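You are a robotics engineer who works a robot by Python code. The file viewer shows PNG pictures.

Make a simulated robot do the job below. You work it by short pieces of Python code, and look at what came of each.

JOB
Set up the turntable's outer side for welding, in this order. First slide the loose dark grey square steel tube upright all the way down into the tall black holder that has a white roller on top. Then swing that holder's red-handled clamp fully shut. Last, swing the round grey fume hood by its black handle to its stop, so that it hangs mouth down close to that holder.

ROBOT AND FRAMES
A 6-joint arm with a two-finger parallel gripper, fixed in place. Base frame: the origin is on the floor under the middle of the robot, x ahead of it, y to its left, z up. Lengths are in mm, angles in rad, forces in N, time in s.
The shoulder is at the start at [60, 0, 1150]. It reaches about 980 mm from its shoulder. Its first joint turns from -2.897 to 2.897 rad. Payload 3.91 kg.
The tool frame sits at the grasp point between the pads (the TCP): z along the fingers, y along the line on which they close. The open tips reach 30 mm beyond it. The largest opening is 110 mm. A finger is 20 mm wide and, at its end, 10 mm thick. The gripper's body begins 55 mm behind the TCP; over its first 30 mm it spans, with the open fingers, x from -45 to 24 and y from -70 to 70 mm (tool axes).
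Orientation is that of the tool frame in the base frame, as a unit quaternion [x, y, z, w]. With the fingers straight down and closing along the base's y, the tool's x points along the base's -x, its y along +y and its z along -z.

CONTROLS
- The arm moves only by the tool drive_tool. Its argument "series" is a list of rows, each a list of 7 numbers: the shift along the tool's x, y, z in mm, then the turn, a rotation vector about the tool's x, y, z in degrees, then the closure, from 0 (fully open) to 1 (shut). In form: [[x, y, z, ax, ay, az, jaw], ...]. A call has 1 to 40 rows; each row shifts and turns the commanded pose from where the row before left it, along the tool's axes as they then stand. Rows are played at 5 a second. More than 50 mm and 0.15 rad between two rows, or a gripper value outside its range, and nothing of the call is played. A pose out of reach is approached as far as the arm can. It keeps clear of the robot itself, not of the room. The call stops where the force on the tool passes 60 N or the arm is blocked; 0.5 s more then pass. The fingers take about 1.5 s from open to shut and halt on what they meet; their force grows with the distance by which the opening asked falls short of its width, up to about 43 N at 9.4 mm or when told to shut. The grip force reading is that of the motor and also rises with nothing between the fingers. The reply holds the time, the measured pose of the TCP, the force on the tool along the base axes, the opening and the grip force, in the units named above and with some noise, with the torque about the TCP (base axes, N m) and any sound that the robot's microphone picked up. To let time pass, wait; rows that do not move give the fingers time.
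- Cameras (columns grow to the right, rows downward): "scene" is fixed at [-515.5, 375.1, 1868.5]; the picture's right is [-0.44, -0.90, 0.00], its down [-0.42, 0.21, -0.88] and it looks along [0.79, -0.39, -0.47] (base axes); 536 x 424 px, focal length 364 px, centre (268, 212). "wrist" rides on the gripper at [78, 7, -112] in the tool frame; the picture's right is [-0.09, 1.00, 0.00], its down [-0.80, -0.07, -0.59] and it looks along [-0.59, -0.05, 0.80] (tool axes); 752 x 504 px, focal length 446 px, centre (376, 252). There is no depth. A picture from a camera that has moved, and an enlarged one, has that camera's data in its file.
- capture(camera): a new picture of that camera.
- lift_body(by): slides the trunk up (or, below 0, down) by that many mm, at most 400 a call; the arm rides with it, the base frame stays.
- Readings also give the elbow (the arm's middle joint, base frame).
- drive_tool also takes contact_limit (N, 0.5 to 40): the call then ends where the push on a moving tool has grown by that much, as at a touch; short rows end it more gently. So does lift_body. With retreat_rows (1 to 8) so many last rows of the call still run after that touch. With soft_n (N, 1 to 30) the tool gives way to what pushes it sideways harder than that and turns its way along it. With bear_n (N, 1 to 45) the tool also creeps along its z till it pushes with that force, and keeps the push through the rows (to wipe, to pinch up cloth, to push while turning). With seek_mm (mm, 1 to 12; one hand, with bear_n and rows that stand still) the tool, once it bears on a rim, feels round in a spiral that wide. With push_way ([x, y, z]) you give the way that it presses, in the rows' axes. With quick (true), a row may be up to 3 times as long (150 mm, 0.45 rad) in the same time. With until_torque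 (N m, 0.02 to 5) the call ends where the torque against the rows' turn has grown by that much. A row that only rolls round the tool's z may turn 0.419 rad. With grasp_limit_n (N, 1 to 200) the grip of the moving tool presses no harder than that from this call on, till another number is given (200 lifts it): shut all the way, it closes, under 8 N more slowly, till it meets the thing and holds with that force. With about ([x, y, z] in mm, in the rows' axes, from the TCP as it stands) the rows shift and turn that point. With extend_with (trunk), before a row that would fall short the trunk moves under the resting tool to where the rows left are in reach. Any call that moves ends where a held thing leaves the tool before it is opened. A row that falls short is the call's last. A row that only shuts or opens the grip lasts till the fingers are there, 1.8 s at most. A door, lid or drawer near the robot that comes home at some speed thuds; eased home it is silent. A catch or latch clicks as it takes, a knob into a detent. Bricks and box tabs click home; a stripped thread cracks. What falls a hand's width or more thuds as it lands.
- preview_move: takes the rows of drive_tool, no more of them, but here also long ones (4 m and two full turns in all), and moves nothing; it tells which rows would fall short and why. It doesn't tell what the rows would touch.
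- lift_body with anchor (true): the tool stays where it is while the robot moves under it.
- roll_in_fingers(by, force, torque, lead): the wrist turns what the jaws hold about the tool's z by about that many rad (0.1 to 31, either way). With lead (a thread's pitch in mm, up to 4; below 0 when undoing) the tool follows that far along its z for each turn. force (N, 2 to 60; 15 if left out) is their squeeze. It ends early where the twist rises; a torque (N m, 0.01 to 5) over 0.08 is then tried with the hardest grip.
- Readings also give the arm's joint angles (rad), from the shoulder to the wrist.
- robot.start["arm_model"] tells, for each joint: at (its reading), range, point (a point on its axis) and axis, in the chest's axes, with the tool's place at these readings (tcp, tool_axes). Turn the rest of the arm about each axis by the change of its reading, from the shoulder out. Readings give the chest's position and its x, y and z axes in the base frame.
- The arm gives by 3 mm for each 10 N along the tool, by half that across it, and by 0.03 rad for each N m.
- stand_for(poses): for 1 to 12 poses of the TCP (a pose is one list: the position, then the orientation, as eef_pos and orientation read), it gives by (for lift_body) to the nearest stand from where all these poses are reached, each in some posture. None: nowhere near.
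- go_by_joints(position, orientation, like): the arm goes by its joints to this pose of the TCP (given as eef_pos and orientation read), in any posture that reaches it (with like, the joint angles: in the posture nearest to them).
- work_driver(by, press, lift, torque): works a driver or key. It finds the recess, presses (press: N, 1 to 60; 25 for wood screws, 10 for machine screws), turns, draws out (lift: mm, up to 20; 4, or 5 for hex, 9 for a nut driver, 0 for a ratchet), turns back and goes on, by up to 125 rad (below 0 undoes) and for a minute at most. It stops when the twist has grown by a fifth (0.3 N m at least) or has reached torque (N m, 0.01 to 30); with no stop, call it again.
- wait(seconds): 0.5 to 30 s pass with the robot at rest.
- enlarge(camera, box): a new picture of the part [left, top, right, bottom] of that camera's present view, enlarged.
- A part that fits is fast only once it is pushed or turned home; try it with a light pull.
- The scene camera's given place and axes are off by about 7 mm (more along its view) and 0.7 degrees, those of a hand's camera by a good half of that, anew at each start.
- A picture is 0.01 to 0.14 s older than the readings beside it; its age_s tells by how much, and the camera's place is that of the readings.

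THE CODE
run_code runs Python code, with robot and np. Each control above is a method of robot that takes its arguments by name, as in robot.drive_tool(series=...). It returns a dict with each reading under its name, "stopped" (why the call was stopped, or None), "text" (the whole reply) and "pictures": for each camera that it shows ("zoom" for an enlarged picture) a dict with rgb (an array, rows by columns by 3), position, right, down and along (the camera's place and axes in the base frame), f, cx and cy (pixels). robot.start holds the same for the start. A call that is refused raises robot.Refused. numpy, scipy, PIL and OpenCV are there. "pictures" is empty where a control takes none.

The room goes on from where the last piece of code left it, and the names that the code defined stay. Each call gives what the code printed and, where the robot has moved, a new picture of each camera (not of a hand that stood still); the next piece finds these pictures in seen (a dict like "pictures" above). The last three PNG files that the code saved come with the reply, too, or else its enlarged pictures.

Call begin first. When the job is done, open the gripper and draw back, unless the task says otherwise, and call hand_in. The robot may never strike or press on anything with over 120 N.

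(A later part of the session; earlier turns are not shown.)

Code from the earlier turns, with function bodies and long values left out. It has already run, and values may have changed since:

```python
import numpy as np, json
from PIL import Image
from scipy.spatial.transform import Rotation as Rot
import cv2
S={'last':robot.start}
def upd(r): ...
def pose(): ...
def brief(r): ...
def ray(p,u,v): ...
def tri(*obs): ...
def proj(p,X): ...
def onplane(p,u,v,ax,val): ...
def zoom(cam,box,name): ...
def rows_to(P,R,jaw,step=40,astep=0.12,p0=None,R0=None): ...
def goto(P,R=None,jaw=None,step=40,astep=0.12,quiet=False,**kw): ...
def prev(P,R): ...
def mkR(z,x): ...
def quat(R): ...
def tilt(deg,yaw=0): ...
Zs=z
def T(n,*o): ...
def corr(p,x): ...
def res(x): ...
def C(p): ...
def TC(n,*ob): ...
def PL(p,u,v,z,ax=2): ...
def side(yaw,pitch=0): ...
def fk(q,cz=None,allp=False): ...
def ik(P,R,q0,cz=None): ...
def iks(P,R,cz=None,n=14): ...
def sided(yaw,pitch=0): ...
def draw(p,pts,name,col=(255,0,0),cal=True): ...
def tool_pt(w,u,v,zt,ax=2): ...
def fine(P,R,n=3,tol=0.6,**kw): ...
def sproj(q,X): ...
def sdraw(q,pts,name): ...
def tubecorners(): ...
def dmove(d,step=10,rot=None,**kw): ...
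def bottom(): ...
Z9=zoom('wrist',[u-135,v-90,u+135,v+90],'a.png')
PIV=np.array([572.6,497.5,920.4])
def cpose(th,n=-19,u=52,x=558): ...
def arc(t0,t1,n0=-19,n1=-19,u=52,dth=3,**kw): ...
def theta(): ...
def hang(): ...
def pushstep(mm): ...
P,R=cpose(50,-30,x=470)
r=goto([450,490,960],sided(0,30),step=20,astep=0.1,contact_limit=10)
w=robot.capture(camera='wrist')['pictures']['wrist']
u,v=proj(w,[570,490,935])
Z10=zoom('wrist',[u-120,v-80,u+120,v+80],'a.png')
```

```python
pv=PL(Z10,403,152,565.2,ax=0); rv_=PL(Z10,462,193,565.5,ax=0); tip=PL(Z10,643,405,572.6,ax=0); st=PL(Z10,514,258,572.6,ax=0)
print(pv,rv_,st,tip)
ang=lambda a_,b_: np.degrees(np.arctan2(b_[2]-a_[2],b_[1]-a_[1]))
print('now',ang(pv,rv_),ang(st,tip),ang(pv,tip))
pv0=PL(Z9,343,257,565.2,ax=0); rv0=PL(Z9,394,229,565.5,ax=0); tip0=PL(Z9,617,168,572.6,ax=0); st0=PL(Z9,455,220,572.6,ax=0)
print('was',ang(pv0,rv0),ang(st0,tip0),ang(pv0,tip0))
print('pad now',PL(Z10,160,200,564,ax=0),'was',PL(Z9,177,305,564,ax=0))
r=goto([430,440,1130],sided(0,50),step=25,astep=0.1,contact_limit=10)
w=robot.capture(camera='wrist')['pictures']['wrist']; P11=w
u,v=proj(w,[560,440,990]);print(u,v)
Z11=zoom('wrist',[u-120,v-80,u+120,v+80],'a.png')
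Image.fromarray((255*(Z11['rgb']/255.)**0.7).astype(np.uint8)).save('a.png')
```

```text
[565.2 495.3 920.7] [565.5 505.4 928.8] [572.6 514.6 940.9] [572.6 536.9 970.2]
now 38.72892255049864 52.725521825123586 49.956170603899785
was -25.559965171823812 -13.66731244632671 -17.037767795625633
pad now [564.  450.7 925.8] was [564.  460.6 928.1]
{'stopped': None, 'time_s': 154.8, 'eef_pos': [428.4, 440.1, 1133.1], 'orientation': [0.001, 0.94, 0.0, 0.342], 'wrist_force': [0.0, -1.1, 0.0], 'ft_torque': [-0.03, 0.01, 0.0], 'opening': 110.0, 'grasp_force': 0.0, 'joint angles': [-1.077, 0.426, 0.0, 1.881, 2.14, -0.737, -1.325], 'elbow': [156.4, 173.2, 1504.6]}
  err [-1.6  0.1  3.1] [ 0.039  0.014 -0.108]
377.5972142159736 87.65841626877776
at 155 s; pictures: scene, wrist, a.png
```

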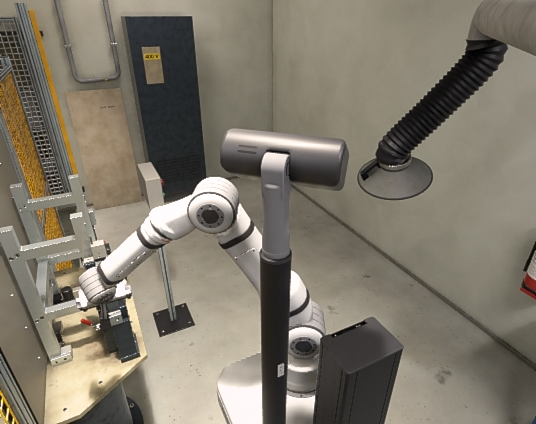

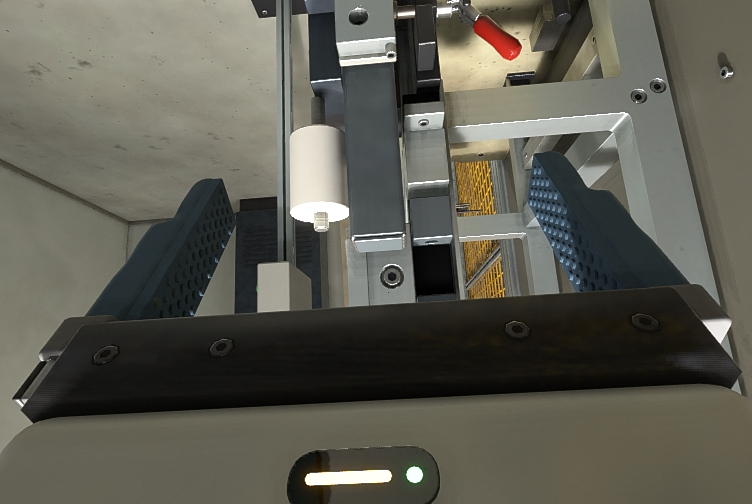

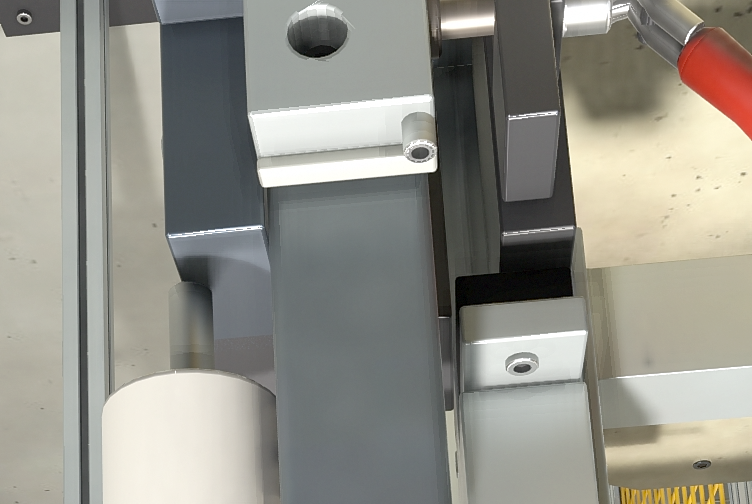

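```python
Zs0=zoom('scene',[55,285,145,360],'c.png')
S['jaw']=1.0
r=goto([450,500,990],sided(0,25),step=25,astep=0.1,quiet=True)
P,R=cpose(53,-29,u=53,x=470); r=goto(P,R,step=20,astep=0.1,contact_limit=8,quiet=True)
P,R=cpose(53,-29,u=53); r=goto(P,R,step=8,contact_limit=4)
if not r['stopped']:
    P,R=cpose(54,-16,u=53); r=goto(P,R,step=1.5,contact_limit=8)
    def hs():
        z=robot.enlarge(camera='scene',box=[55,285,145,360])['pictures']['zoom']['rgb'].astype(int)
        m=(z[...,0]>1.8*z[...,1])&(z[...,0]>1.8*z[...,2])&(z[...,0]>70); m[:170]=0; m[:,240:]=0
        ys,xs=np.nonzero(m); return round(xs.mean(),1),round(ys.mean(),1),len(xs)
    print(hs())
    for s in range(12):
        F,r=pushstep(2); print('   handle px',hs())
        if F>40: break
    print(r['text'])
```

```text
{'stopped': None, 'time_s': 163.9, 'eef_pos': [560.7, 552.3, 944.9], 'orientation': [0.28, 0.697, 0.348, 0.562], 'wrist_force': [0.3, 1.4, -0.2], 'ft_torque': [0.0, 0.02, -0.01], 'opening': 0.1, 'grasp_force': 30.7, 'joint angles': [-1.047, 1.185, 0.0, 1.449, 0.997, -1.136, 0.511], 'elbow': [251.5, 332.2, 1278.1]}
  err [ 2.7   -0.257 -0.375] [0.026 0.121 0.24 ]
{'stopped': None, 'time_s': 166.1, 'eef_pos': [556.4, 544.0, 951.1], 'orientation': [0.281, 0.695, 0.353, 0.56], 'wrist_force': [-0.6, 5.3, -5.1], 'ft_torque': [0.02, 0.11, 0.06], 'opening': 0.1, 'grasp_force': 31.9, 'joint angles': [-1.044, 1.154, 0.0, 1.506, 0.976, -1.15, 0.55], 'elbow': [251.2, 328.7, 1288.8]}
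  err [-1.6    2.403 -2.773] [-0.367  0.026  0.498]
(np.float64(189.2), np.float64(206.5), 1257)
[556.4 543.7 951.3] 53.8 F [ 0.33  9.69 -7.  ] 12.0 None {}
   handle px (np.float64(189.2), np.float64(206.1), 1239)
[556.4 543.5 951.5] 54.1 F [-0.56 12.97 -9.03] 15.8 None {}
   handle px (np.float64(189.3), np.float64(205.9), 1238)
[555.1 541.5 951.7] 55.4 F [  1.96  17.78 -11.  ] 21.0 None {}
   handle px (np.float64(189.3), np.float64(205.5), 1226)
[555.1 541.2 951.9] 55.8 F [  1.34  21.61 -14.28] 25.9 None {}
   handle px (np.float64(189.4), np.float64(205.1), 1212)
[555.1 541.1 952. ] 55.9 F [  2.8   23.75 -16.77] 29.2 None {}
   handle px (np.float64(189.4), np.float64(204.9), 1203)
[556.4 542.3 953. ] 56.0 F [  3.15  28.39 -16.62] 33.0 None {}
   handle px (np.float64(189.4), np.float64(204.7), 1196)
[556.4 542.1 953.2] 56.3 F [  2.73  31.57 -20.75] 37.9 None {'heard': 'click'}
   handle px (np.float64(189.5), np.float64(204.3), 1188)
[556.4 542.  953.4] 56.6 F [  3.23  33.62 -23.61] 41.2 None {}
   handle px (np.float64(189.4), np.float64(204.0), 1178)
time_s: 173.3
eef_pos: [556.4, 542.0, 953.4]
orientation: [0.275, 0.704, 0.354, 0.551]
wrist_force: [3.2, 34.0, -23.6]
mean force: [3.23, 33.62, -23.61]
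ft_torque: [-0.11, 0.36, 0.57]
opening: 0.1
grasp_force: 30.5
joint angles: [-1.035, 1.127, 0.0, 1.546, 0.948, -1.133, 0.565]
elbow: [252.8, 326.4, 1297.2]
joints allow a turn about the tool's z of: [2.443, -3.491]
trunk travel left (down, up): [-586.0, 24.0]
chest position: [1.2, 5.3, 1160.9]
chest axes: [[1.0, 0.0001, -0.0021], [-0.0001, 1.0, -0.0048], [0.0021, 0.0048, 1.0]]
at 173 s; pictures: scene, wrist, c.png
```

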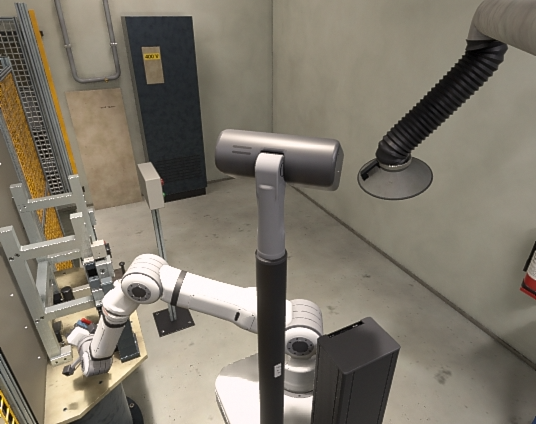

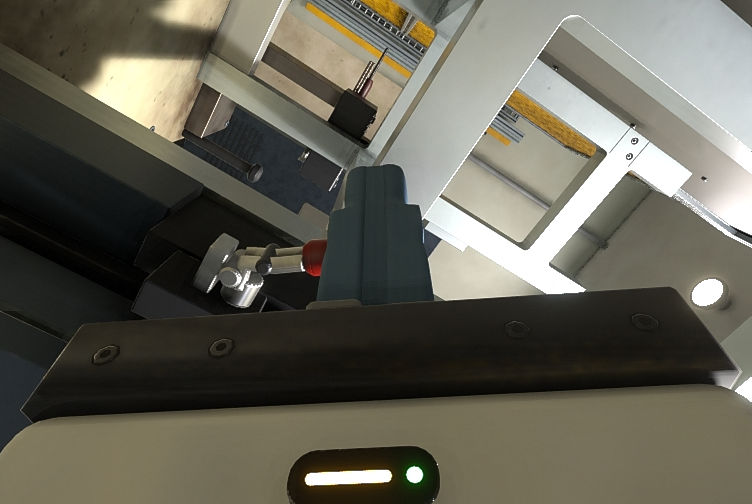

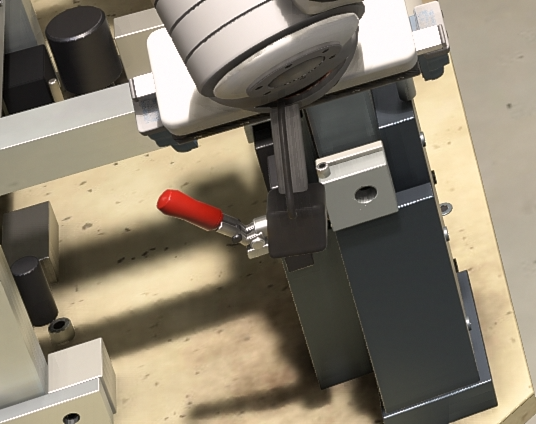

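```python
def cen(z):
    z=z.astype(int); m=(z[...,0]>1.8*z[...,1])&(z[...,0]>1.8*z[...,2])&(z[...,0]>70); m[:170]=0; m[:,240:]=0
    ys,xs=np.nonzero(m); return round(xs.mean(),1),round(ys.mean(),1),len(xs), ys.min()
print('before push',cen(Zs0['rgb']))
for s in range(2):
    F,r=pushstep(2); print('   handle px',hs())
for s in range(5):
    F,r=pushstep(-7); print('   handle px',hs())
z=zoom('scene',[55,285,145,360],'a.png')
```

```text
before push (np.float64(189.4), np.float64(208.5), 1441, np.int64(190))
[556.4 541.9 953.4] 56.6 F [  3.74  34.23 -25.23] 42.7 None {}
   handle px (np.float64(189.3), np.float64(203.9), 1170)
[556.2 539.9 953.6] 58.1 F [  5.91  38.18 -28.76] 48.2 None {}
   handle px (np.float64(189.3), np.float64(203.5), 1163)
[557.1 541.9 953.2] 56.5 F [  5.12  29.17 -21.04] 36.3 None {}
   handle px (np.float64(189.5), np.float64(204.2), 1178)
[556.7 541.7 952.8] 56.2 F [  2.47  15.57 -12.43] 20.1 None {}
   handle px (np.float64(189.7), np.float64(205.2), 1217)
[556.5 544.8 952.4] 54.1 F [-0.46  2.17 -5.9 ] 6.3 None {}
   handle px (np.float64(189.6), np.float64(206.3), 1256)
[556.5 548.8 949.7] 49.7 F [-0.14  0.07  0.13] 0.2 None {}
   handle px (np.float64(190.2), np.float64(207.2), 1310)
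[556.1 553.9 945.4] 43.9 F [-0.12  0.3  -0.43] 0.5 None {}
   handle px (np.float64(190.0), np.float64(207.2), 1329)
at 180 s; pictures: scene, wrist, a.png
```

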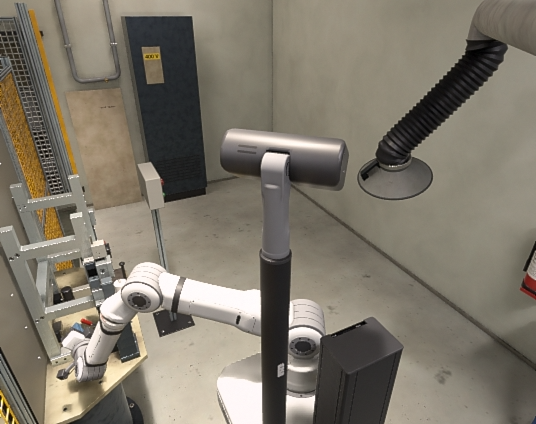

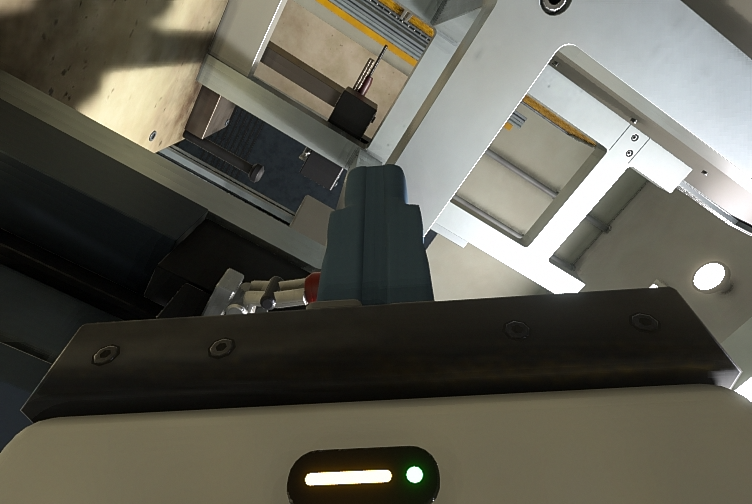

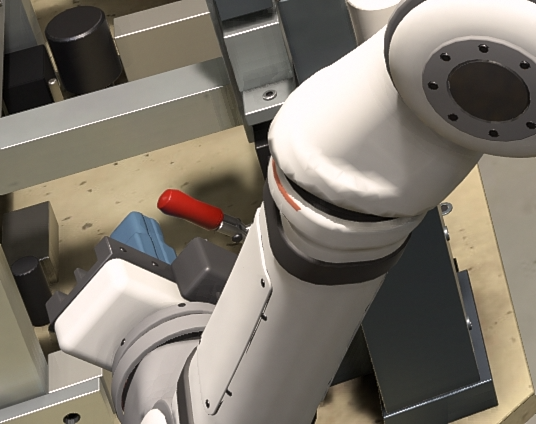

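```python
p,Rn=pose()
r=goto([470,p[1],p[2]],Rn,step=15,contact_limit=8,quiet=True)
S['jaw']=0.0
r=goto([450,490,960],sided(0,30),step=20,astep=0.1,contact_limit=10)
r=upd(robot.wait(seconds=0.5))
w=robot.capture(camera='wrist')['pictures']['wrist']; P12=w
u,v=proj(w,[570,490,935]);print(u,v)
Z12=zoom('wrist',[u-120,v-80,u+120,v+80],'a.png')
Image.fromarray((255*(Z12['rgb']/255.)**0.7).astype(np.uint8)).save('a.png')
def redang(Z):
    z=Z['rgb'].astype(int); m=((z[...,0]>1.6*z[...,1])&(z[...,0]>1.6*z[...,2])&(z[...,0]>50)&(z[...,1]<1.5*z[...,2]+12)).astype(np.uint8)
    n,lab,st,_=cv2.connectedComponentsWithStats(m); kk=1+np.argmax(st[1:,4]); mm=(lab==kk).astype(np.uint8)
    cs,_=cv2.findContours(mm,cv2.RETR_EXTERNAL,cv2.CHAIN_APPROX_NONE); mm=np.zeros_like(mm); cv2.drawContours(mm,cs,-1,1,-1)
    ys,xs=np.nonzero(mm); c=onplane(C(Z),xs.mean(),ys.mean(),0,572.6)
    pts=np.array([onplane(C(Z),x_,y_,0,572.6)[1:] for x_,y_ in zip(xs[::7],ys[::7])]); ev=np.linalg.eigh(np.cov(pts.T))[1][:,1]
    return c.round(2),round(np.degrees(np.arctan(ev[1]/ev[0])),2),len(xs)
print(redang(Z9),redang(Z10),redang(Z12))
Zs1=zoom('scene',[0,160,130,300],'b.png')
g0=cv2.cvtColor(Zs['rgb'],cv2.COLOR_RGB2GRAY).astype(np.float32); g1=cv2.cvtColor(Zs1['rgb'],cv2.COLOR_RGB2GRAY).astype(np.float32)
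print('frame shift',cv2.phaseCorrelate(g0[40:320,0:270],g1[40:320,0:270]))
```

```text
{'stopped': None, 'time_s': 186.8, 'eef_pos': [449.2, 489.3, 958.9], 'orientation': [-0.001, 0.865, 0.0, 0.502], 'wrist_force': [0.2, -0.1, 0.2], 'ft_torque': [-0.04, 0.01, 0.0], 'opening': 110.0, 'grasp_force': 0.1, 'joint angles': [-1.162, 0.906, 0.0, 1.785, 1.452, -0.93, -0.524], 'elbow': [193.6, 309.2, 1375.2]}
  err [-0.8 -0.7 -1.1] [-0.057 -0.257  0.099]
383.10772419129387 175.35515697055672
(array([572.6 , 540.59, 905.45]), np.float64(-18.27), 10192) (array([572.6 , 525.52, 955.35]), np.float64(50.79), 14137) (array([572.6 , 525.48, 956.59]), np.float64(51.09), 14155)
frame shift ((0.03937053134680468, -0.036125100251780395), 0.9872017809392984)
at 187 s; pictures: scene, wrist, a.png, b.png
```

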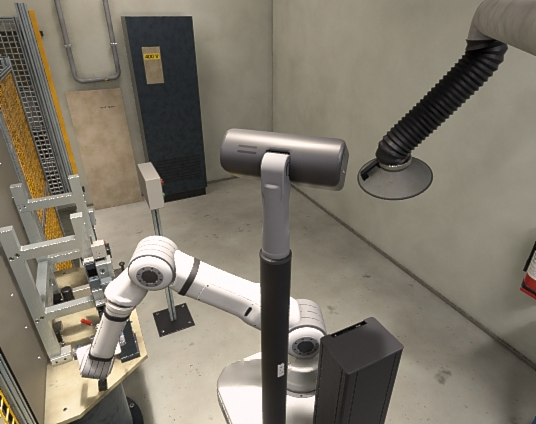

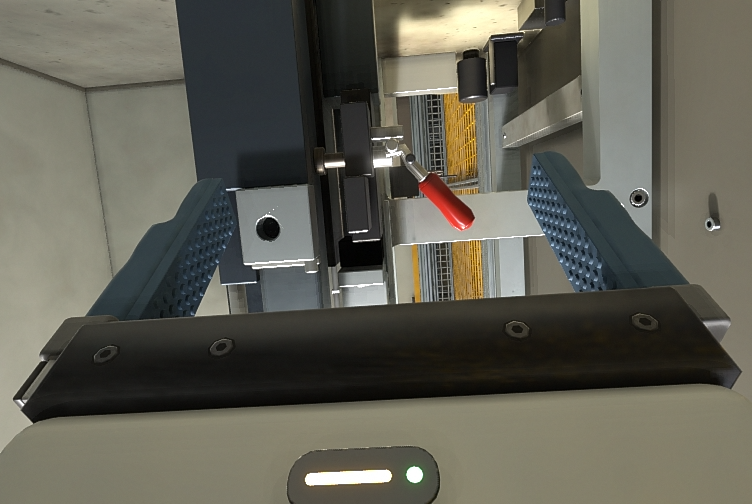

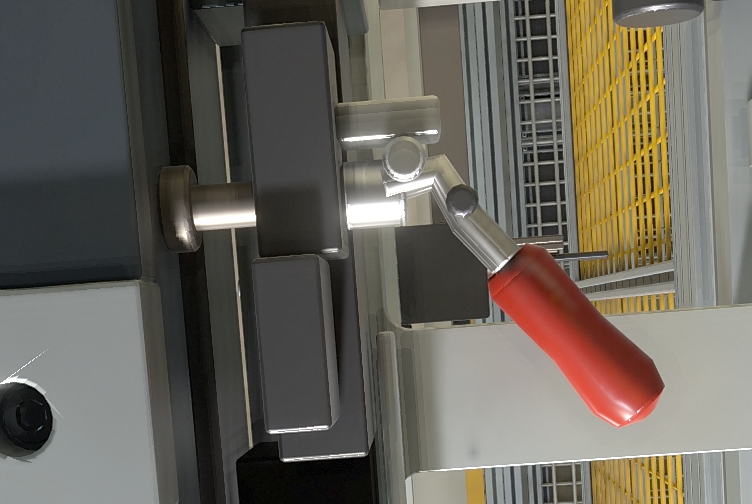

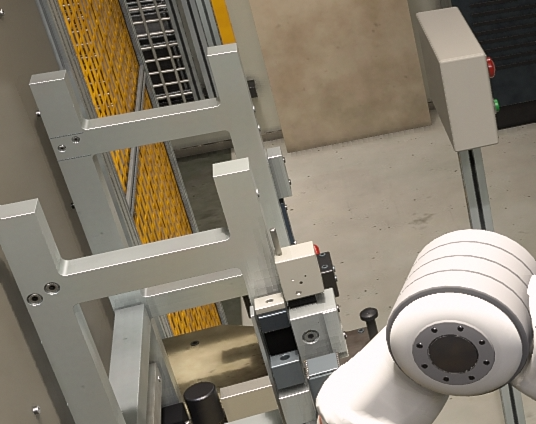

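```python
r=goto([430,440,1130],sided(0,50),step=25,astep=0.1,quiet=True)
prev([520,428,1190],sided(0,88))
r=goto([500,428,1200],sided(0,80),step=25,astep=0.1,quiet=True)
r=goto([530,428,1170],sided(0,92),step=15,astep=0.1,contact_limit=5)
r=upd(robot.wait(seconds=0.5))
w=robot.capture(camera='wrist')['pictures']['wrist']; P13=w
u,v=proj(w,[571,433,1100]);print(u,v)
Z13=zoom('wrist',[u-90,v-60,u+90,v+60],'a.png')
u,v=proj(w,[555,433,985]);print(u,v)
Z13b=zoom('wrist',[u-75,v-50,u+75,v+50],'b.png')
Image.fromarray((255*(Z13b['rgb']/255.)**0.6).astype(np.uint8)).save('b.png')
```

```text
would fall short: row 3 (row 3: joint 4 at its end (1 is at the shoulder); short by 36.0 mm and 0.244 rad; another posture of the arm reaches the last pose; with extend_with the robot looks for a place from which the rows are in reach)
{'stopped': None, 'time_s': 191.6, 'eef_pos': [490.4, 427.0, 1183.3], 'orientation': [0.005, 0.99, -0.019, 0.141], 'wrist_force': [0.1, 0.3, 0.6], 'ft_torque': [0.02, 0.0, 0.0], 'opening': 110.0, 'grasp_force': 0.0, 'joint angles': [-0.862, 0.489, 0.0, 1.501, 2.857, -1.014, -2.136], 'elbow': [204.4, 167.0, 1497.0]}
  err [-39.6  -1.   13.3] [ -2.196 -18.209  -0.537]
400.3583364980677 213.90635726924606
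395.6622755064667 73.29356817136949
at 192 s; pictures: scene, wrist, a.png, b.png
```

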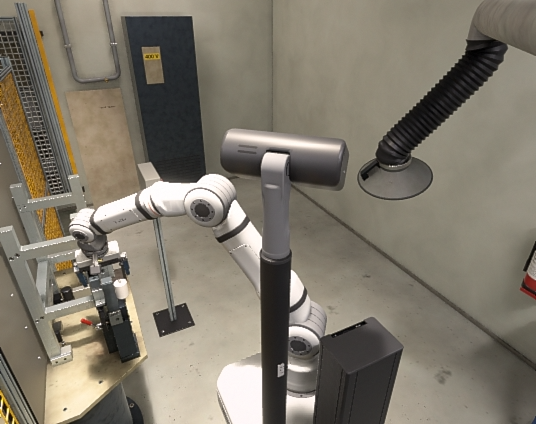

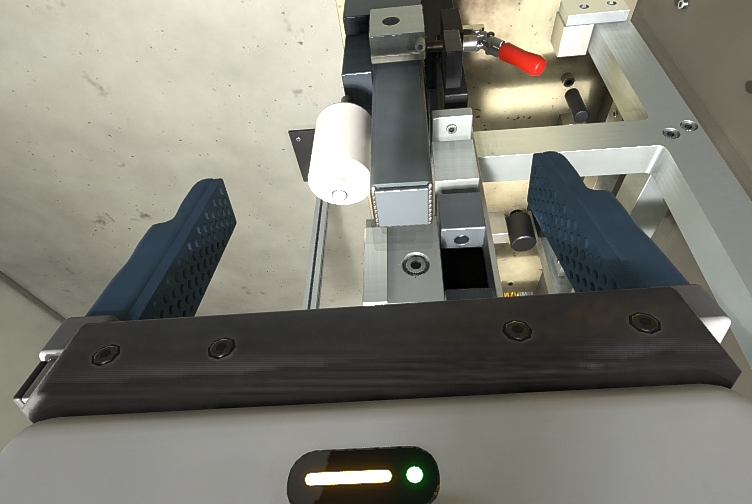

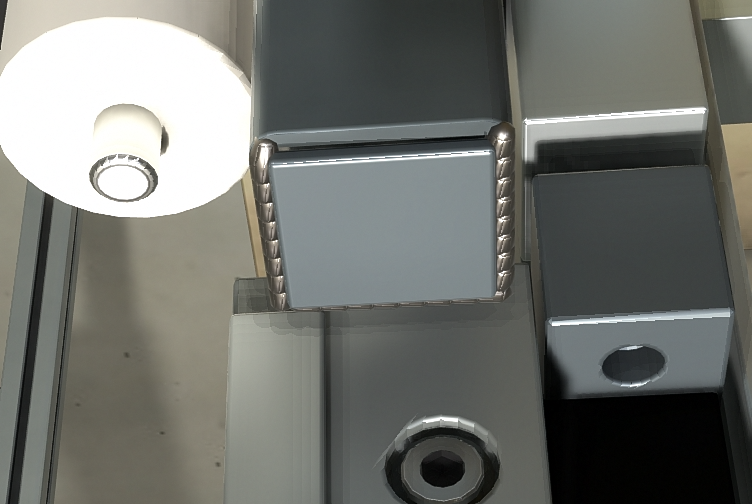

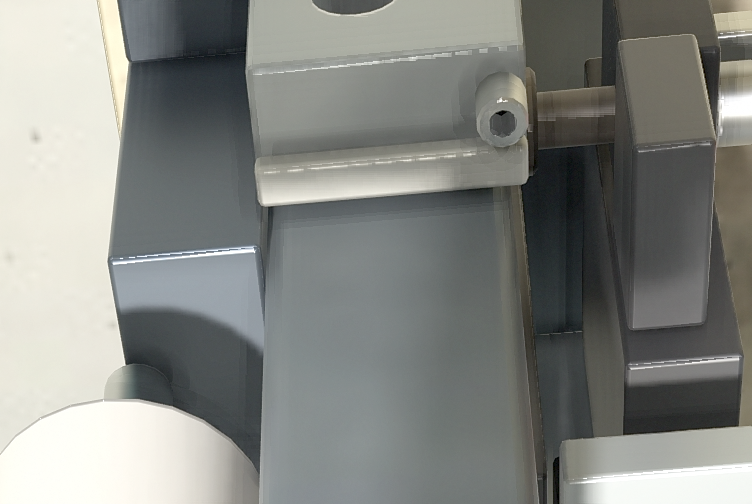

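```python
def dirang(Z,a_,b_,z):
    A=onplane(C(Z),*a_,2,z);B=onplane(C(Z),*b_,2,z);d_=B-A; return A.round(1),B.round(1),round(np.degrees(np.arctan2(d_[1],d_[0])),2)
print('cap near',dirang(Z13,(272,166),(493,151),1101))
print('cap left',dirang(Z13,(272,166),(290,307),1101))
print('cap right',dirang(Z13,(493,151),(495,296),1101))
print('blk',dirang(Z13,(548,324),(731,309),1065))
print('blk2',dirang(Z13,(527,121),(706,108),1040))
print('silver',dirang(Z13b,(264,205),(524,183),975))
print('sideplate',dirang(Z13b,(110,262),(256,248),991))
TC('cap corner',(Z13,272,166),(P11,356,239))
```

```text
cap near (array([ 556.6,  419.6, 1101. ]), array([ 556.5,  448.3, 1101. ]), np.float64(90.3))
cap left (array([ 556.6,  419.6, 1101. ]), array([ 584.9,  419.3, 1101. ]), np.float64(-0.55))
cap right (array([ 556.5,  448.3, 1101. ]), array([ 585.1,  448.4, 1101. ]), np.float64(0.21))
blk (array([ 635.3,  459.6, 1065. ]), array([ 634. ,  490.8, 1065. ]), np.float64(92.32))
blk2 (array([ 610.7,  457.5, 1040. ]), array([ 610.4,  487.8, 1040. ]), np.float64(90.58))
silver (array([554.1, 416.8, 975. ]), array([554.2, 453.6, 975. ]), np.float64(89.77))
sideplate (array([551.2, 396.1, 991. ]), array([551.1, 416.3, 991. ]), np.float64(90.55))
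cap corner [ 560.6  419.3 1097. ] [0.2, 0.2]
at 192 s; pictures: none, as the robot has not moved
```

```python
r=goto([440,420,1220],sided(0,50),step=25,astep=0.1,quiet=True)
r=goto([480,230,1230],sided(0,20),step=35,astep=0.1,quiet=True)
r=goto([680,50,1200],sided(-10,0),step=35,astep=0.1,quiet=True)
prev([640,-80,1200],sided(-80,0))
r=goto([640,-80,1200],sided(-80,0),step=35,astep=0.12)
```

```text
every row is in reach
{'stopped': None, 'time_s': 199.9, 'eef_pos': [638.7, -81.0, 1199.8], 'orientation': [0.455, 0.543, -0.455, 0.54], 'wrist_force': [0.8, 0.3, 0.3], 'ft_torque': [0.03, 0.03, 0.01], 'opening': 110.0, 'grasp_force': 0.1, 'joint angles': [-0.22, 0.677, 0.0, 1.728, 1.607, -1.6, -0.738], 'elbow': [333.4, 59.2, 1451.2]}
  err [-1.3 -1.  -0.2] [ 0.156  0.186 -0.078]
at 200 s; pictures: scene, wrist
```

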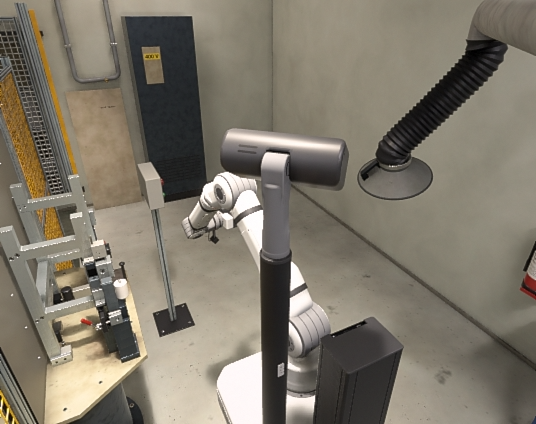

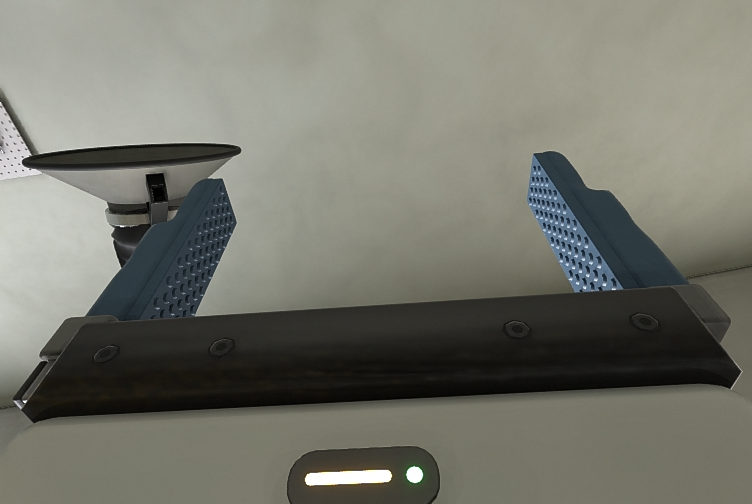

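```python
H0=dict(seen)
print('hood centre',tri((H0['wrist'],132,156),(H0['scene'],395,178)))
print('handle low',tri((H0['wrist'],155,178),(H0['scene'],362,176)))
Hs=zoom('scene',[345,135,445,214],'a.png')
Hw=zoom('wrist',[90,140,240,240],'b.png')
Hs2=zoom('scene',[400,0,536,108],'c.png')
```

```text
hood centre (array([ 379.325, -584.736, 1346.978]), [1.7, 1.7])
handle low (array([ 437.339, -483.8  , 1345.722]), [7.8, 7.8])
at 200 s; pictures: a.png, b.png, c.png
```

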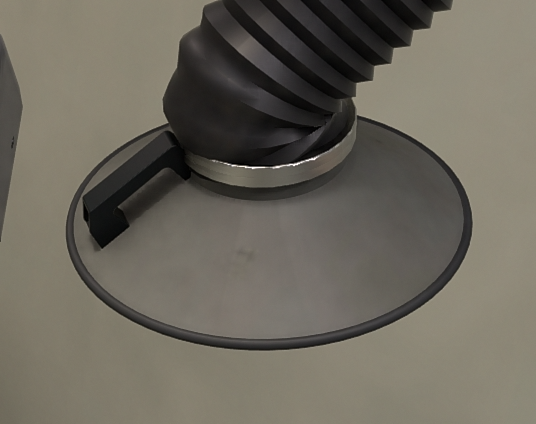

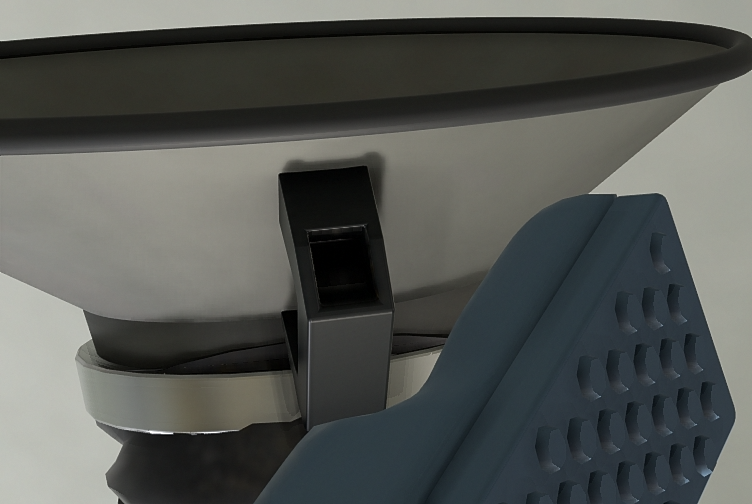

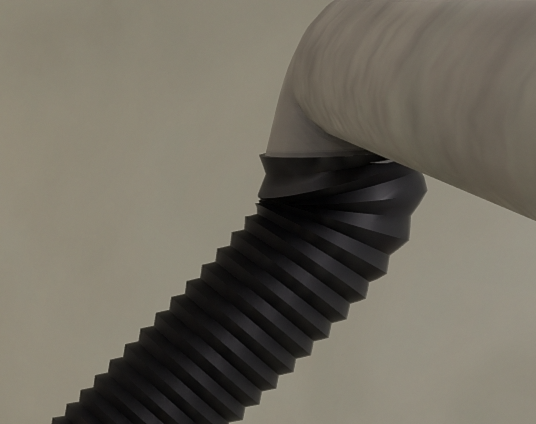

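```python
def lookR(yaw,pitch):
    y=np.radians(yaw);p=np.radians(pitch)
    return mkR([np.cos(y)*np.cos(p),np.sin(y)*np.cos(p),np.sin(p)],[-np.sin(y),np.cos(y),0])
R=lookR(-105,25); P=np.array([650,-250,1330.])
q,e_=ik(P,R,S['last']['joint angles']); print(q,e_)
prev(P,R)
```

```text
[ 0.11   0.795  0.     1.356  1.269 -1.924  0.492] 1.6847666870006036e-11
every row is in reach
at 200 s; pictures: scene, wrist
```

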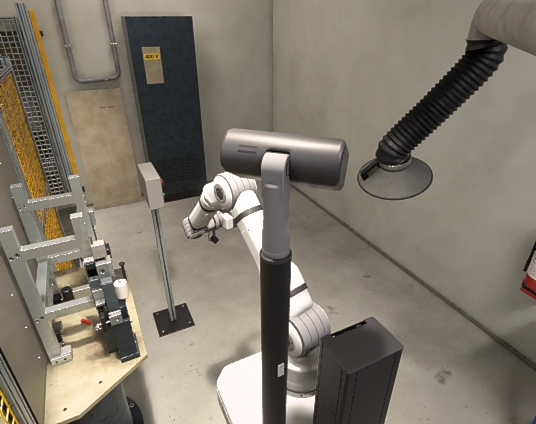

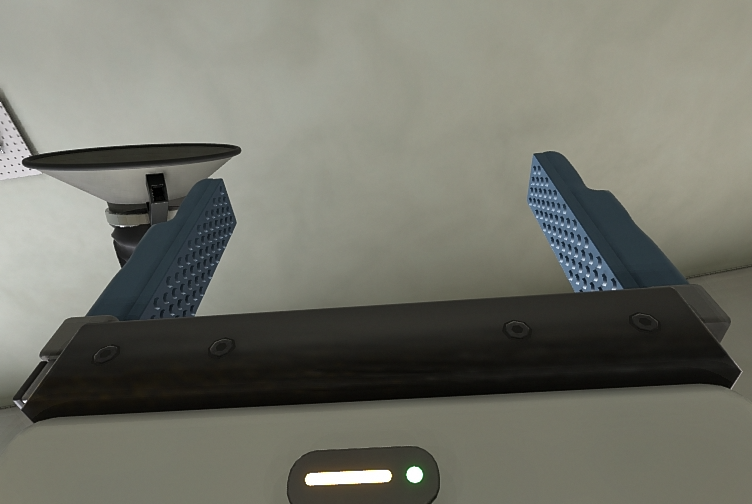

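```python
r=goto(P,R,step=35,astep=0.12)
```

```text
{'stopped': None, 'time_s': 203.2, 'eef_pos': [648.3, -247.6, 1331.8], 'orientation': [0.53, -0.07, -0.106, 0.838], 'wrist_force': [-1.1, 0.2, 0.7], 'ft_torque': [-0.01, -0.01, 0.03], 'opening': 110.0, 'grasp_force': 0.0, 'joint angles': [0.108, 0.787, 0.0, 1.368, 1.265, -1.927, 0.501], 'elbow': [369.9, -31.3, 1418.8]}
  err [-1.7  2.4  1.8] [-0.402 -0.188  0.401]
at 203 s; pictures: scene, wrist
```

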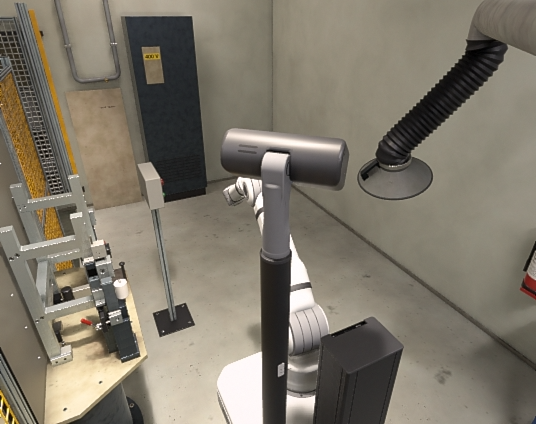

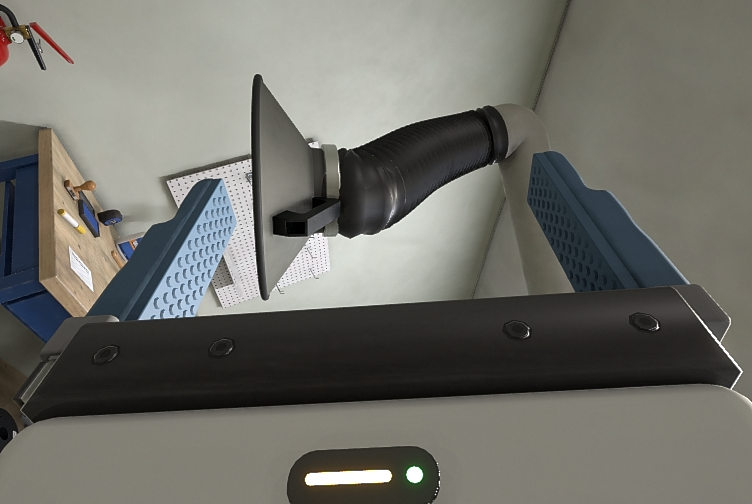

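```python
H1=dict(seen)
Hz=zoom('wrist',[240,160,390,260],'a.png')
print('collar',tri((H1['wrist'],497,133),(H1['scene'],485,42)))
print('hood centre',tri((H1['wrist'],260,187),(H0['wrist'],132,156),(H0['scene'],395,178)))
q=S['last']['joint angles']
for P,R in [([560,-300,1430],lookR(-130,55)),([520,-260,1480],lookR(-140,65)),([500,-200,1520],lookR(-150,70)),([420,-330,1200],lookR(-135,20))]:
    q_,e_=ik(np.array(P,float),R,q); print(P,q_,round(e_,1),fk(q_,None,True)[2][5])
```

```text
collar (array([ 255.559, -706.431, 1808.313]), [7.9, 7.9])
hood centre (array([ 382.387, -589.499, 1347.337]), [5.4, 5.5, 2.0])
[560, -300, 1430] [ 0.329  0.603  0.     1.561  0.813 -2.007  0.126] 56.5 [ 614.272 -189.496 1293.686]
[520, -260, 1480] [ 0.345  0.413  0.     1.761  0.583 -2.007 -0.157] 75.4 [ 550.404 -176.629 1333.555]
[500, -200, 1520] [ 0.3    0.268  0.     1.882  0.399 -2.007 -0.495] 81.6 [ 511.473 -139.562 1366.402]
[420, -330, 1200] [ 0.365  0.73   0.     1.849  1.73  -2.007  0.974] 16.6 [ 549.514 -186.97  1141.313]
at 203 s; pictures: a.png
```

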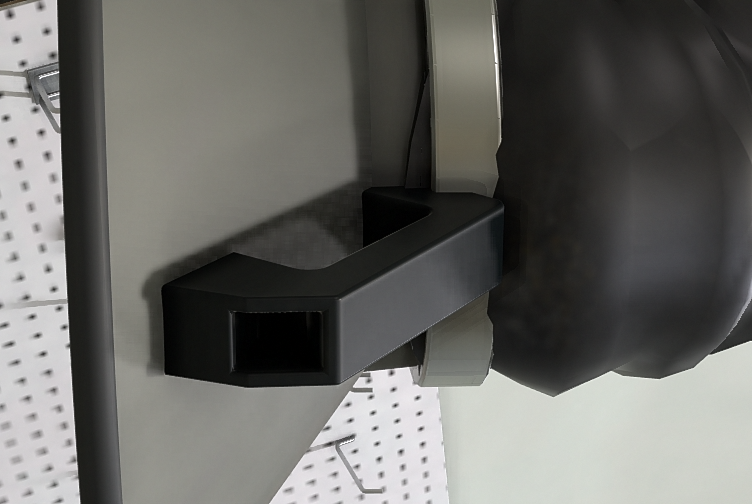

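```python
R=lookR(-135,18); P=np.array([370,-440,1130.])
q_,e_=ik(P,R,S['last']['joint angles']); print(q_,e_,fk(q_,None,True)[2][3],fk(q_,None,True)[2][5])
r=goto([600,-320,1150],lookR(-105,18),step=35,astep=0.12,quiet=True)
prev(P,R)
r=goto(P,R,step=30,astep=0.1)
```

```text
[ 0.593  0.905  0.     1.763  1.593 -1.937  1.07 ] 5.41190991404362e-13 [ 340.055 -188.916 1378.617] [ 507.873 -302.16  1066.627]
every row is in reach
{'stopped': None, 'time_s': 207.2, 'eef_pos': [370.6, -439.2, 1132.2], 'orientation': [0.544, -0.222, -0.309, 0.748], 'wrist_force': [-1.0, 0.2, -0.6], 'ft_torque': [0.02, 0.01, 0.04], 'opening': 110.0, 'grasp_force': 0.0, 'joint angles': [0.595, 0.899, 0.0, 1.768, 1.588, -1.936, 1.066], 'elbow': [337.8, -190.9, 1382.6]}
  err [0.6 0.8 2.2] [0.136 0.195 0.279]
at 207 s; pictures: scene, wrist
```

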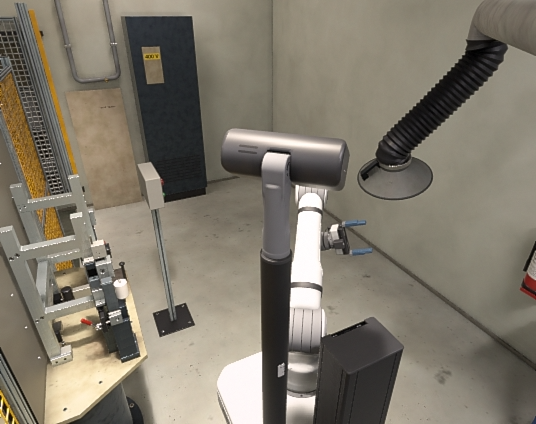

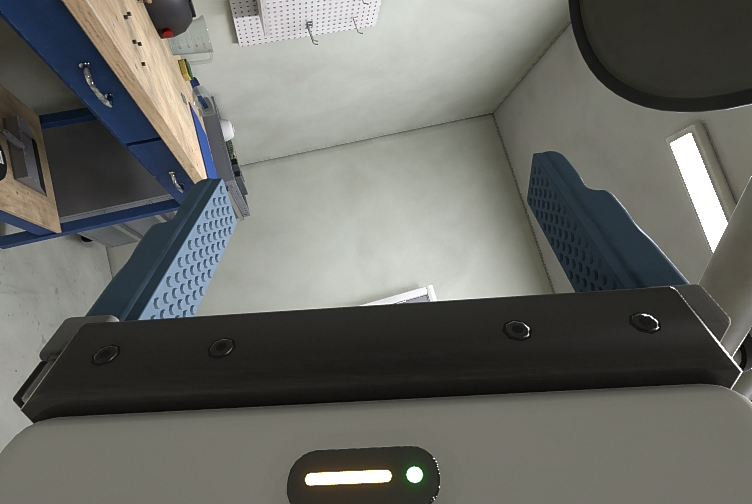

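```python
H2=dict(seen)
for uv in [(745,350),(740,230)]: print(ray(H2['wrist'],*uv))
p,Rn=pose()
for roll in (-50,50):
    R=Rn@Rot.from_euler('z',roll,degrees=True).as_matrix(); print(roll,R@np.array([-0.59,-0.05,0.8]))
R=Rn@Rot.from_euler('z',-50,degrees=True).as_matrix()
r=goto(p,R,astep=0.12)
```

```text
(array([ 501.2, -418.8, 1103.6]), array([-0.669,  0.232,  0.706]))
(array([ 501.2, -418.8, 1103.6]), array([-0.644,  0.036,  0.764]))
-50 [-0.739 -0.156  0.649]
50 [-0.884 -0.406 -0.211]
{'stopped': None, 'time_s': 209.1, 'eef_pos': [370.0, -441.8, 1131.7], 'orientation': [-0.587, -0.028, 0.597, -0.545], 'wrist_force': [0.2, 0.5, -0.4], 'ft_torque': [-0.04, 0.03, 0.02], 'opening': 110.0, 'grasp_force': 0.1, 'joint angles': [0.597, 0.902, 0.0, 1.765, 1.588, -1.934, 0.19], 'elbow': [340.2, -191.1, 1377.1]}
  err [-0.6 -2.6 -0.5] [ 0.115  0.009 -0.259]
at 209 s; pictures: scene, wrist
```

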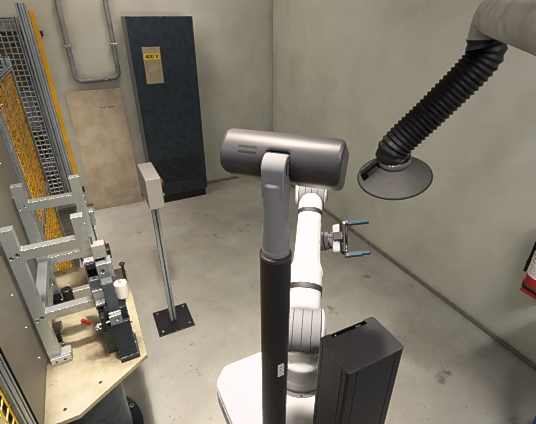

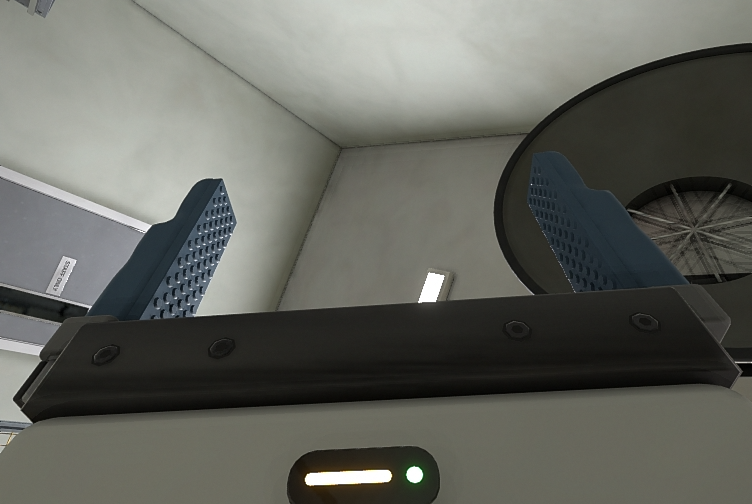

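```python
H3=dict(seen)
r=goto([600,-320,1150],sided(-90,-10),step=35,astep=0.12,quiet=True)
r=goto([720,-100,1350],sided(-20,-20),step=35,astep=0.12,quiet=True)
R=sided(-10,-100); P=np.array([470,-50,1720.])
q_,e_=ik(P,R,S['last']['joint angles']); print(q_,e_,fk(q_,None,True)[2][3],fk(q_,None,True)[2][5]); prev(P,R)
```

```text
[ 0.125  0.103  0.     1.67  -0.009 -1.947 -0.052] 2.799563029474122e-13 [ 137.994   -9.882 1555.276] [ 505.156  -56.187 1518.132]
every row is in reach
at 214 s; pictures: scene, wrist
```

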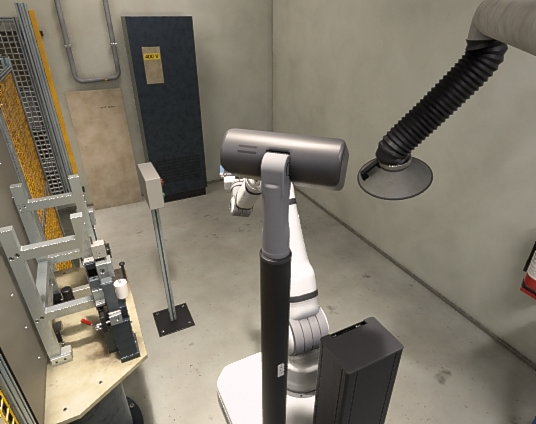

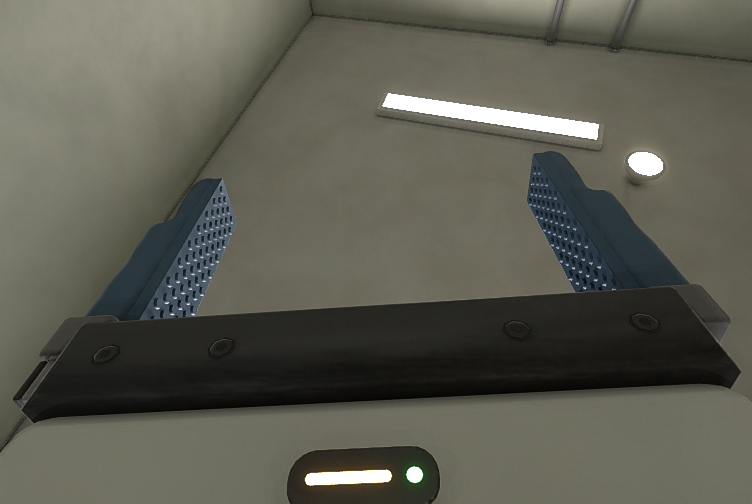

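```python
w=seen['wrist']; p,Rn=pose()
CP=Rn.T@(np.array(w['position'])-p); CR=Rn.T@np.column_stack([w['right'],w['down'],w['along']])
def vis(P,R,X):
    d_=(R@CR).T@(np.array(X)-(P+R@CP)); return 376+446*d_[0]/d_[2],252+446*d_[1]/d_[2],d_[2]
qn=np.array(S['last']['joint angles']); print(qn)
rs=np.random.RandomState(1); best=[]
for t in range(40000):
    q=np.array([rs.uniform(-0.5,0.5),rs.uniform(0.0,1.0),0,rs.uniform(0.3,1.9),rs.uniform(-1.6,1.6),rs.uniform(-1.93,-1.6),rs.uniform(-2,2)])
    if t%4: continue
    P,R,pts=fk(q,None,True)
    if P[0]<330 or abs(P[1])>280 or P[2]>1800 or P[2]<1150: continue
    u,v,d_=vis(P,R,[-350,-150,1950])
    if d_>0 and 200<u<560 and v<260: best.append((v,u,q,P,R))
best.sort(key=lambda t:t[0])
for bb in best[:8]: print(round(bb[0]),round(bb[1]),bb[2],bb[3],bb[4][:,2])
```

```text
[ 0.075  0.398  0.     1.962  0.283 -1.164 -0.213]
218 222 [ 0.423  0.903  0.     0.359  0.066 -1.92  -0.275] [ 559.041 -238.926 1689.504] [-0.582  0.194  0.789]
226 336 [ 0.387  0.76   0.     0.341  0.53  -1.845 -0.507] [ 475.251 -276.894 1752.836] [-0.756 -0.218  0.618]
231 499 [ 0.475  0.747  0.     0.359  0.146 -1.819  0.872] [ 473.746 -245.477 1781.773] [-0.642  0.171  0.747]
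242 280 [ 0.112  0.818  0.     0.39   0.466 -1.898 -0.753] [ 573.883 -145.551 1712.493] [-0.644 -0.356  0.677]
243 443 [-0.295  0.718  0.     0.356  0.072 -1.836  0.149] [ 501.869  119.174 1794.948] [-0.639 -0.267  0.721]
249 536 [-0.032  0.961  0.     0.316  0.026 -1.854  0.688] [ 640.562   13.586 1674.588] [-0.544 -0.042  0.838]
250 226 [-0.329  0.817  0.     0.435  0.28  -1.915 -0.953] [ 581.616  121.524 1713.75 ] [-0.488 -0.442  0.753]
251 496 [-0.292  0.747  0.     0.445 -0.152 -1.887  0.611] [ 529.379  171.657 1756.221] [-0.65  -0.045  0.758]
at 214 s; pictures: none, as the robot has not moved
```

```python
def gojoint(qt,n=None,**kw):
    q0=np.array(S['last']['joint angles']); qt=np.array(qt,float)
    if n is None: n=int(np.ceil(np.abs(qt-q0).max()/0.05))
    p,Rn=pose(); rows=[]
    for s in range(1,n+1):
        P,R=fk(q0+(qt-q0)*s/n); rows+=rows_to(P,R,S['jaw'],p0=p,R0=Rn); p,Rn=P,R
    for s in range(0,len(rows),40):
        r=upd(robot.drive_tool(series=rows[s:s+40],**kw))
        if r['stopped']: break
    brief(r); return r
qt=[-0.15,0.74,0,0.42,0.2,-1.93,0.1]; P,R=fk(qt); print(P,vis(P,R,[-350,-150,1950]))
r=gojoint(qt)
```

```text
[ 540.708   33.963 1757.17 ] (np.float64(441.36153805701343), np.float64(226.4493689904899), np.float64(1050.4403996467734))
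{'stopped': None, 'time_s': 220.5, 'eef_pos': [539.7, 38.6, 1755.6], 'orientation': [0.112, -0.373, 0.118, 0.914], 'wrist_force': [0.1, -0.6, 0.1], 'ft_torque': [0.03, -0.02, 0.0], 'opening': 110.0, 'grasp_force': 0.1, 'joint angles': [-0.159, 0.745, 0.0, 0.408, 0.201, -1.929, 0.093], 'elbow': [357.9, 47.1, 1429.2]}
at 221 s; pictures: scene, wrist
```

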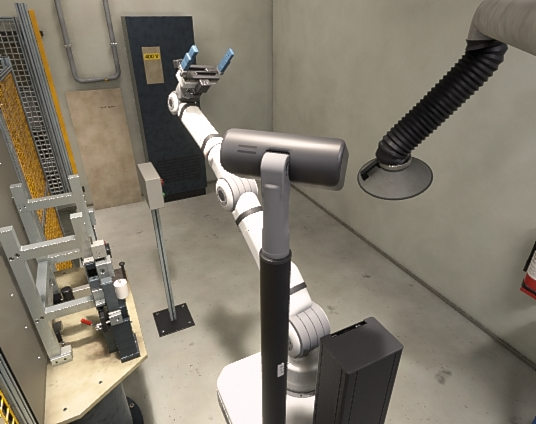

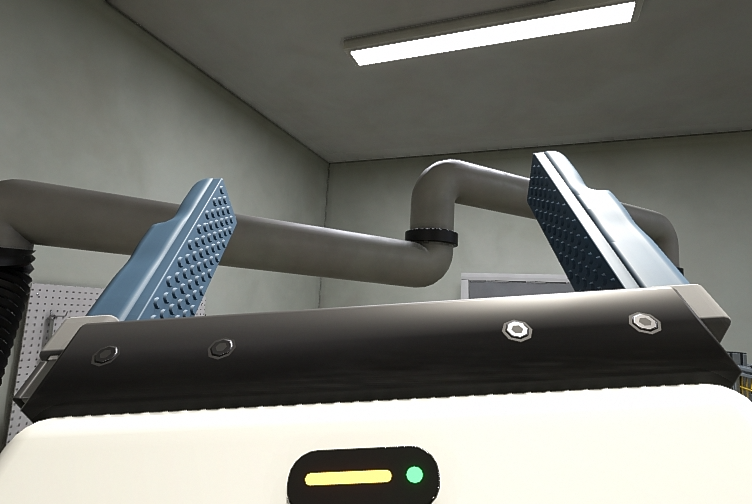

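```python
H4=dict(seen)
print('ring',tri((H4['wrist'],432,237),(H2['wrist'],748,352)))
print('collar',tri((H4['wrist'],5,255),(H1['wrist'],497,133),(H1['scene'],485,42)))
im=Image.fromarray(H2['wrist']['rgb']).crop((632,160,752,440)).resize((360,840),Image.LANCZOS); im.save('a.png')
z=zoom('wrist',[380,140,720,320],'b.png'); H4z=z
TC('h corner1',(Hz,338,297),(Hw,392,313))
TC('h corner2',(Hz,338,384),(Hw,310,320))
TC('h foot1',(Hz,163,287),(Hw,368,167))
TC('h foot2',(Hz,164,375),(Hw,279,173))
print(tri((Hz,338,297),(Hw,392,313)),tri((Hz,338,384),(Hw,310,320)))
```

```text
ring (array([-255.267, -150.427, 1906.515]), [1.1, 1.1])
collar (array([ 248.774, -698.639, 1802.524]), [14.8, 16.6, 3.7])
h corner1 [ 441.6 -461.4 1365.2] [1.1, 1.1]
h corner2 [ 426.2 -454.  1360.5] [1.5, 1.5]
h foot1 [ 444.  -476.  1334.9] [1.3, 1.3]
h foot2 [ 427.  -469.8 1330.4] [1.3, 1.3]
(array([ 441.867, -466.528, 1366.503]), [2.6, 2.6]) (array([ 426.434, -459.231, 1361.857]), [3.0, 3.0])
at 221 s; pictures: a.png, b.png
```

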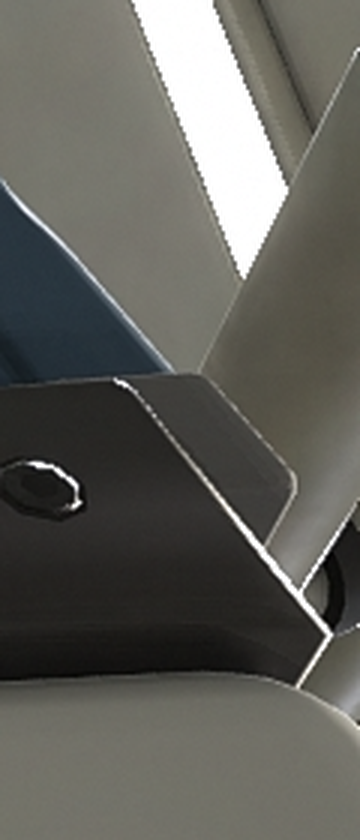

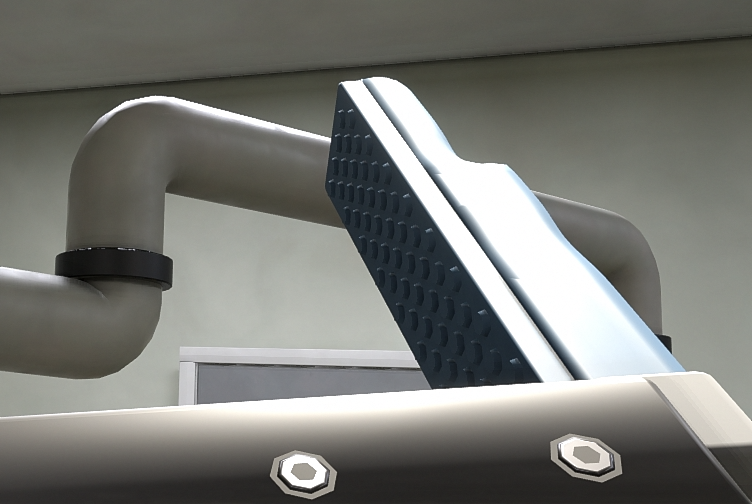

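```python
def ringshot(name):
    upd(robot.wait(seconds=0.5))
    w=robot.capture(camera='wrist')['pictures']['wrist']; u,v=proj(w,[-260,-150,1907]); print(u,v)
    return zoom('wrist',[u-75,v-50,u+75,v+50],name)
r=gojoint([-0.65,0.74,0,0.42,0.3,-1.93,0.1]); Ra=ringshot('a.png')
r=gojoint([0.3,0.74,0,0.42,0.1,-1.93,0.1]); Rb=ringshot('b.png')
```

```text
{'stopped': None, 'time_s': 223.1, 'eef_pos': [478.1, 245.7, 1753.0], 'orientation': [0.244, -0.319, 0.341, 0.85], 'wrist_force': [-0.5, 0.6, -0.1], 'ft_torque': [0.0, -0.01, -0.02], 'opening': 110.0, 'grasp_force': 0.1, 'joint angles': [-0.648, 0.744, 0.0, 0.41, 0.298, -1.927, 0.105], 'elbow': [297.5, 178.0, 1428.7]}
550.1914075266268 242.18857264645956
{'stopped': None, 'time_s': 228.6, 'eef_pos': [515.4, -160.3, 1759.6], 'orientation': [-0.024, -0.375, -0.088, 0.922], 'wrist_force': [0.2, 0.9, -0.7], 'ft_torque': [0.0, -0.01, 0.01], 'opening': 110.0, 'grasp_force': 0.1, 'joint angles': [0.298, 0.752, 0.0, 0.4, 0.099, -1.918, 0.103], 'elbow': [343.2, -85.9, 1427.8]}
332.8673074015521 242.40058915005923
at 229 s; pictures: scene, wrist, a.png, b.png
```

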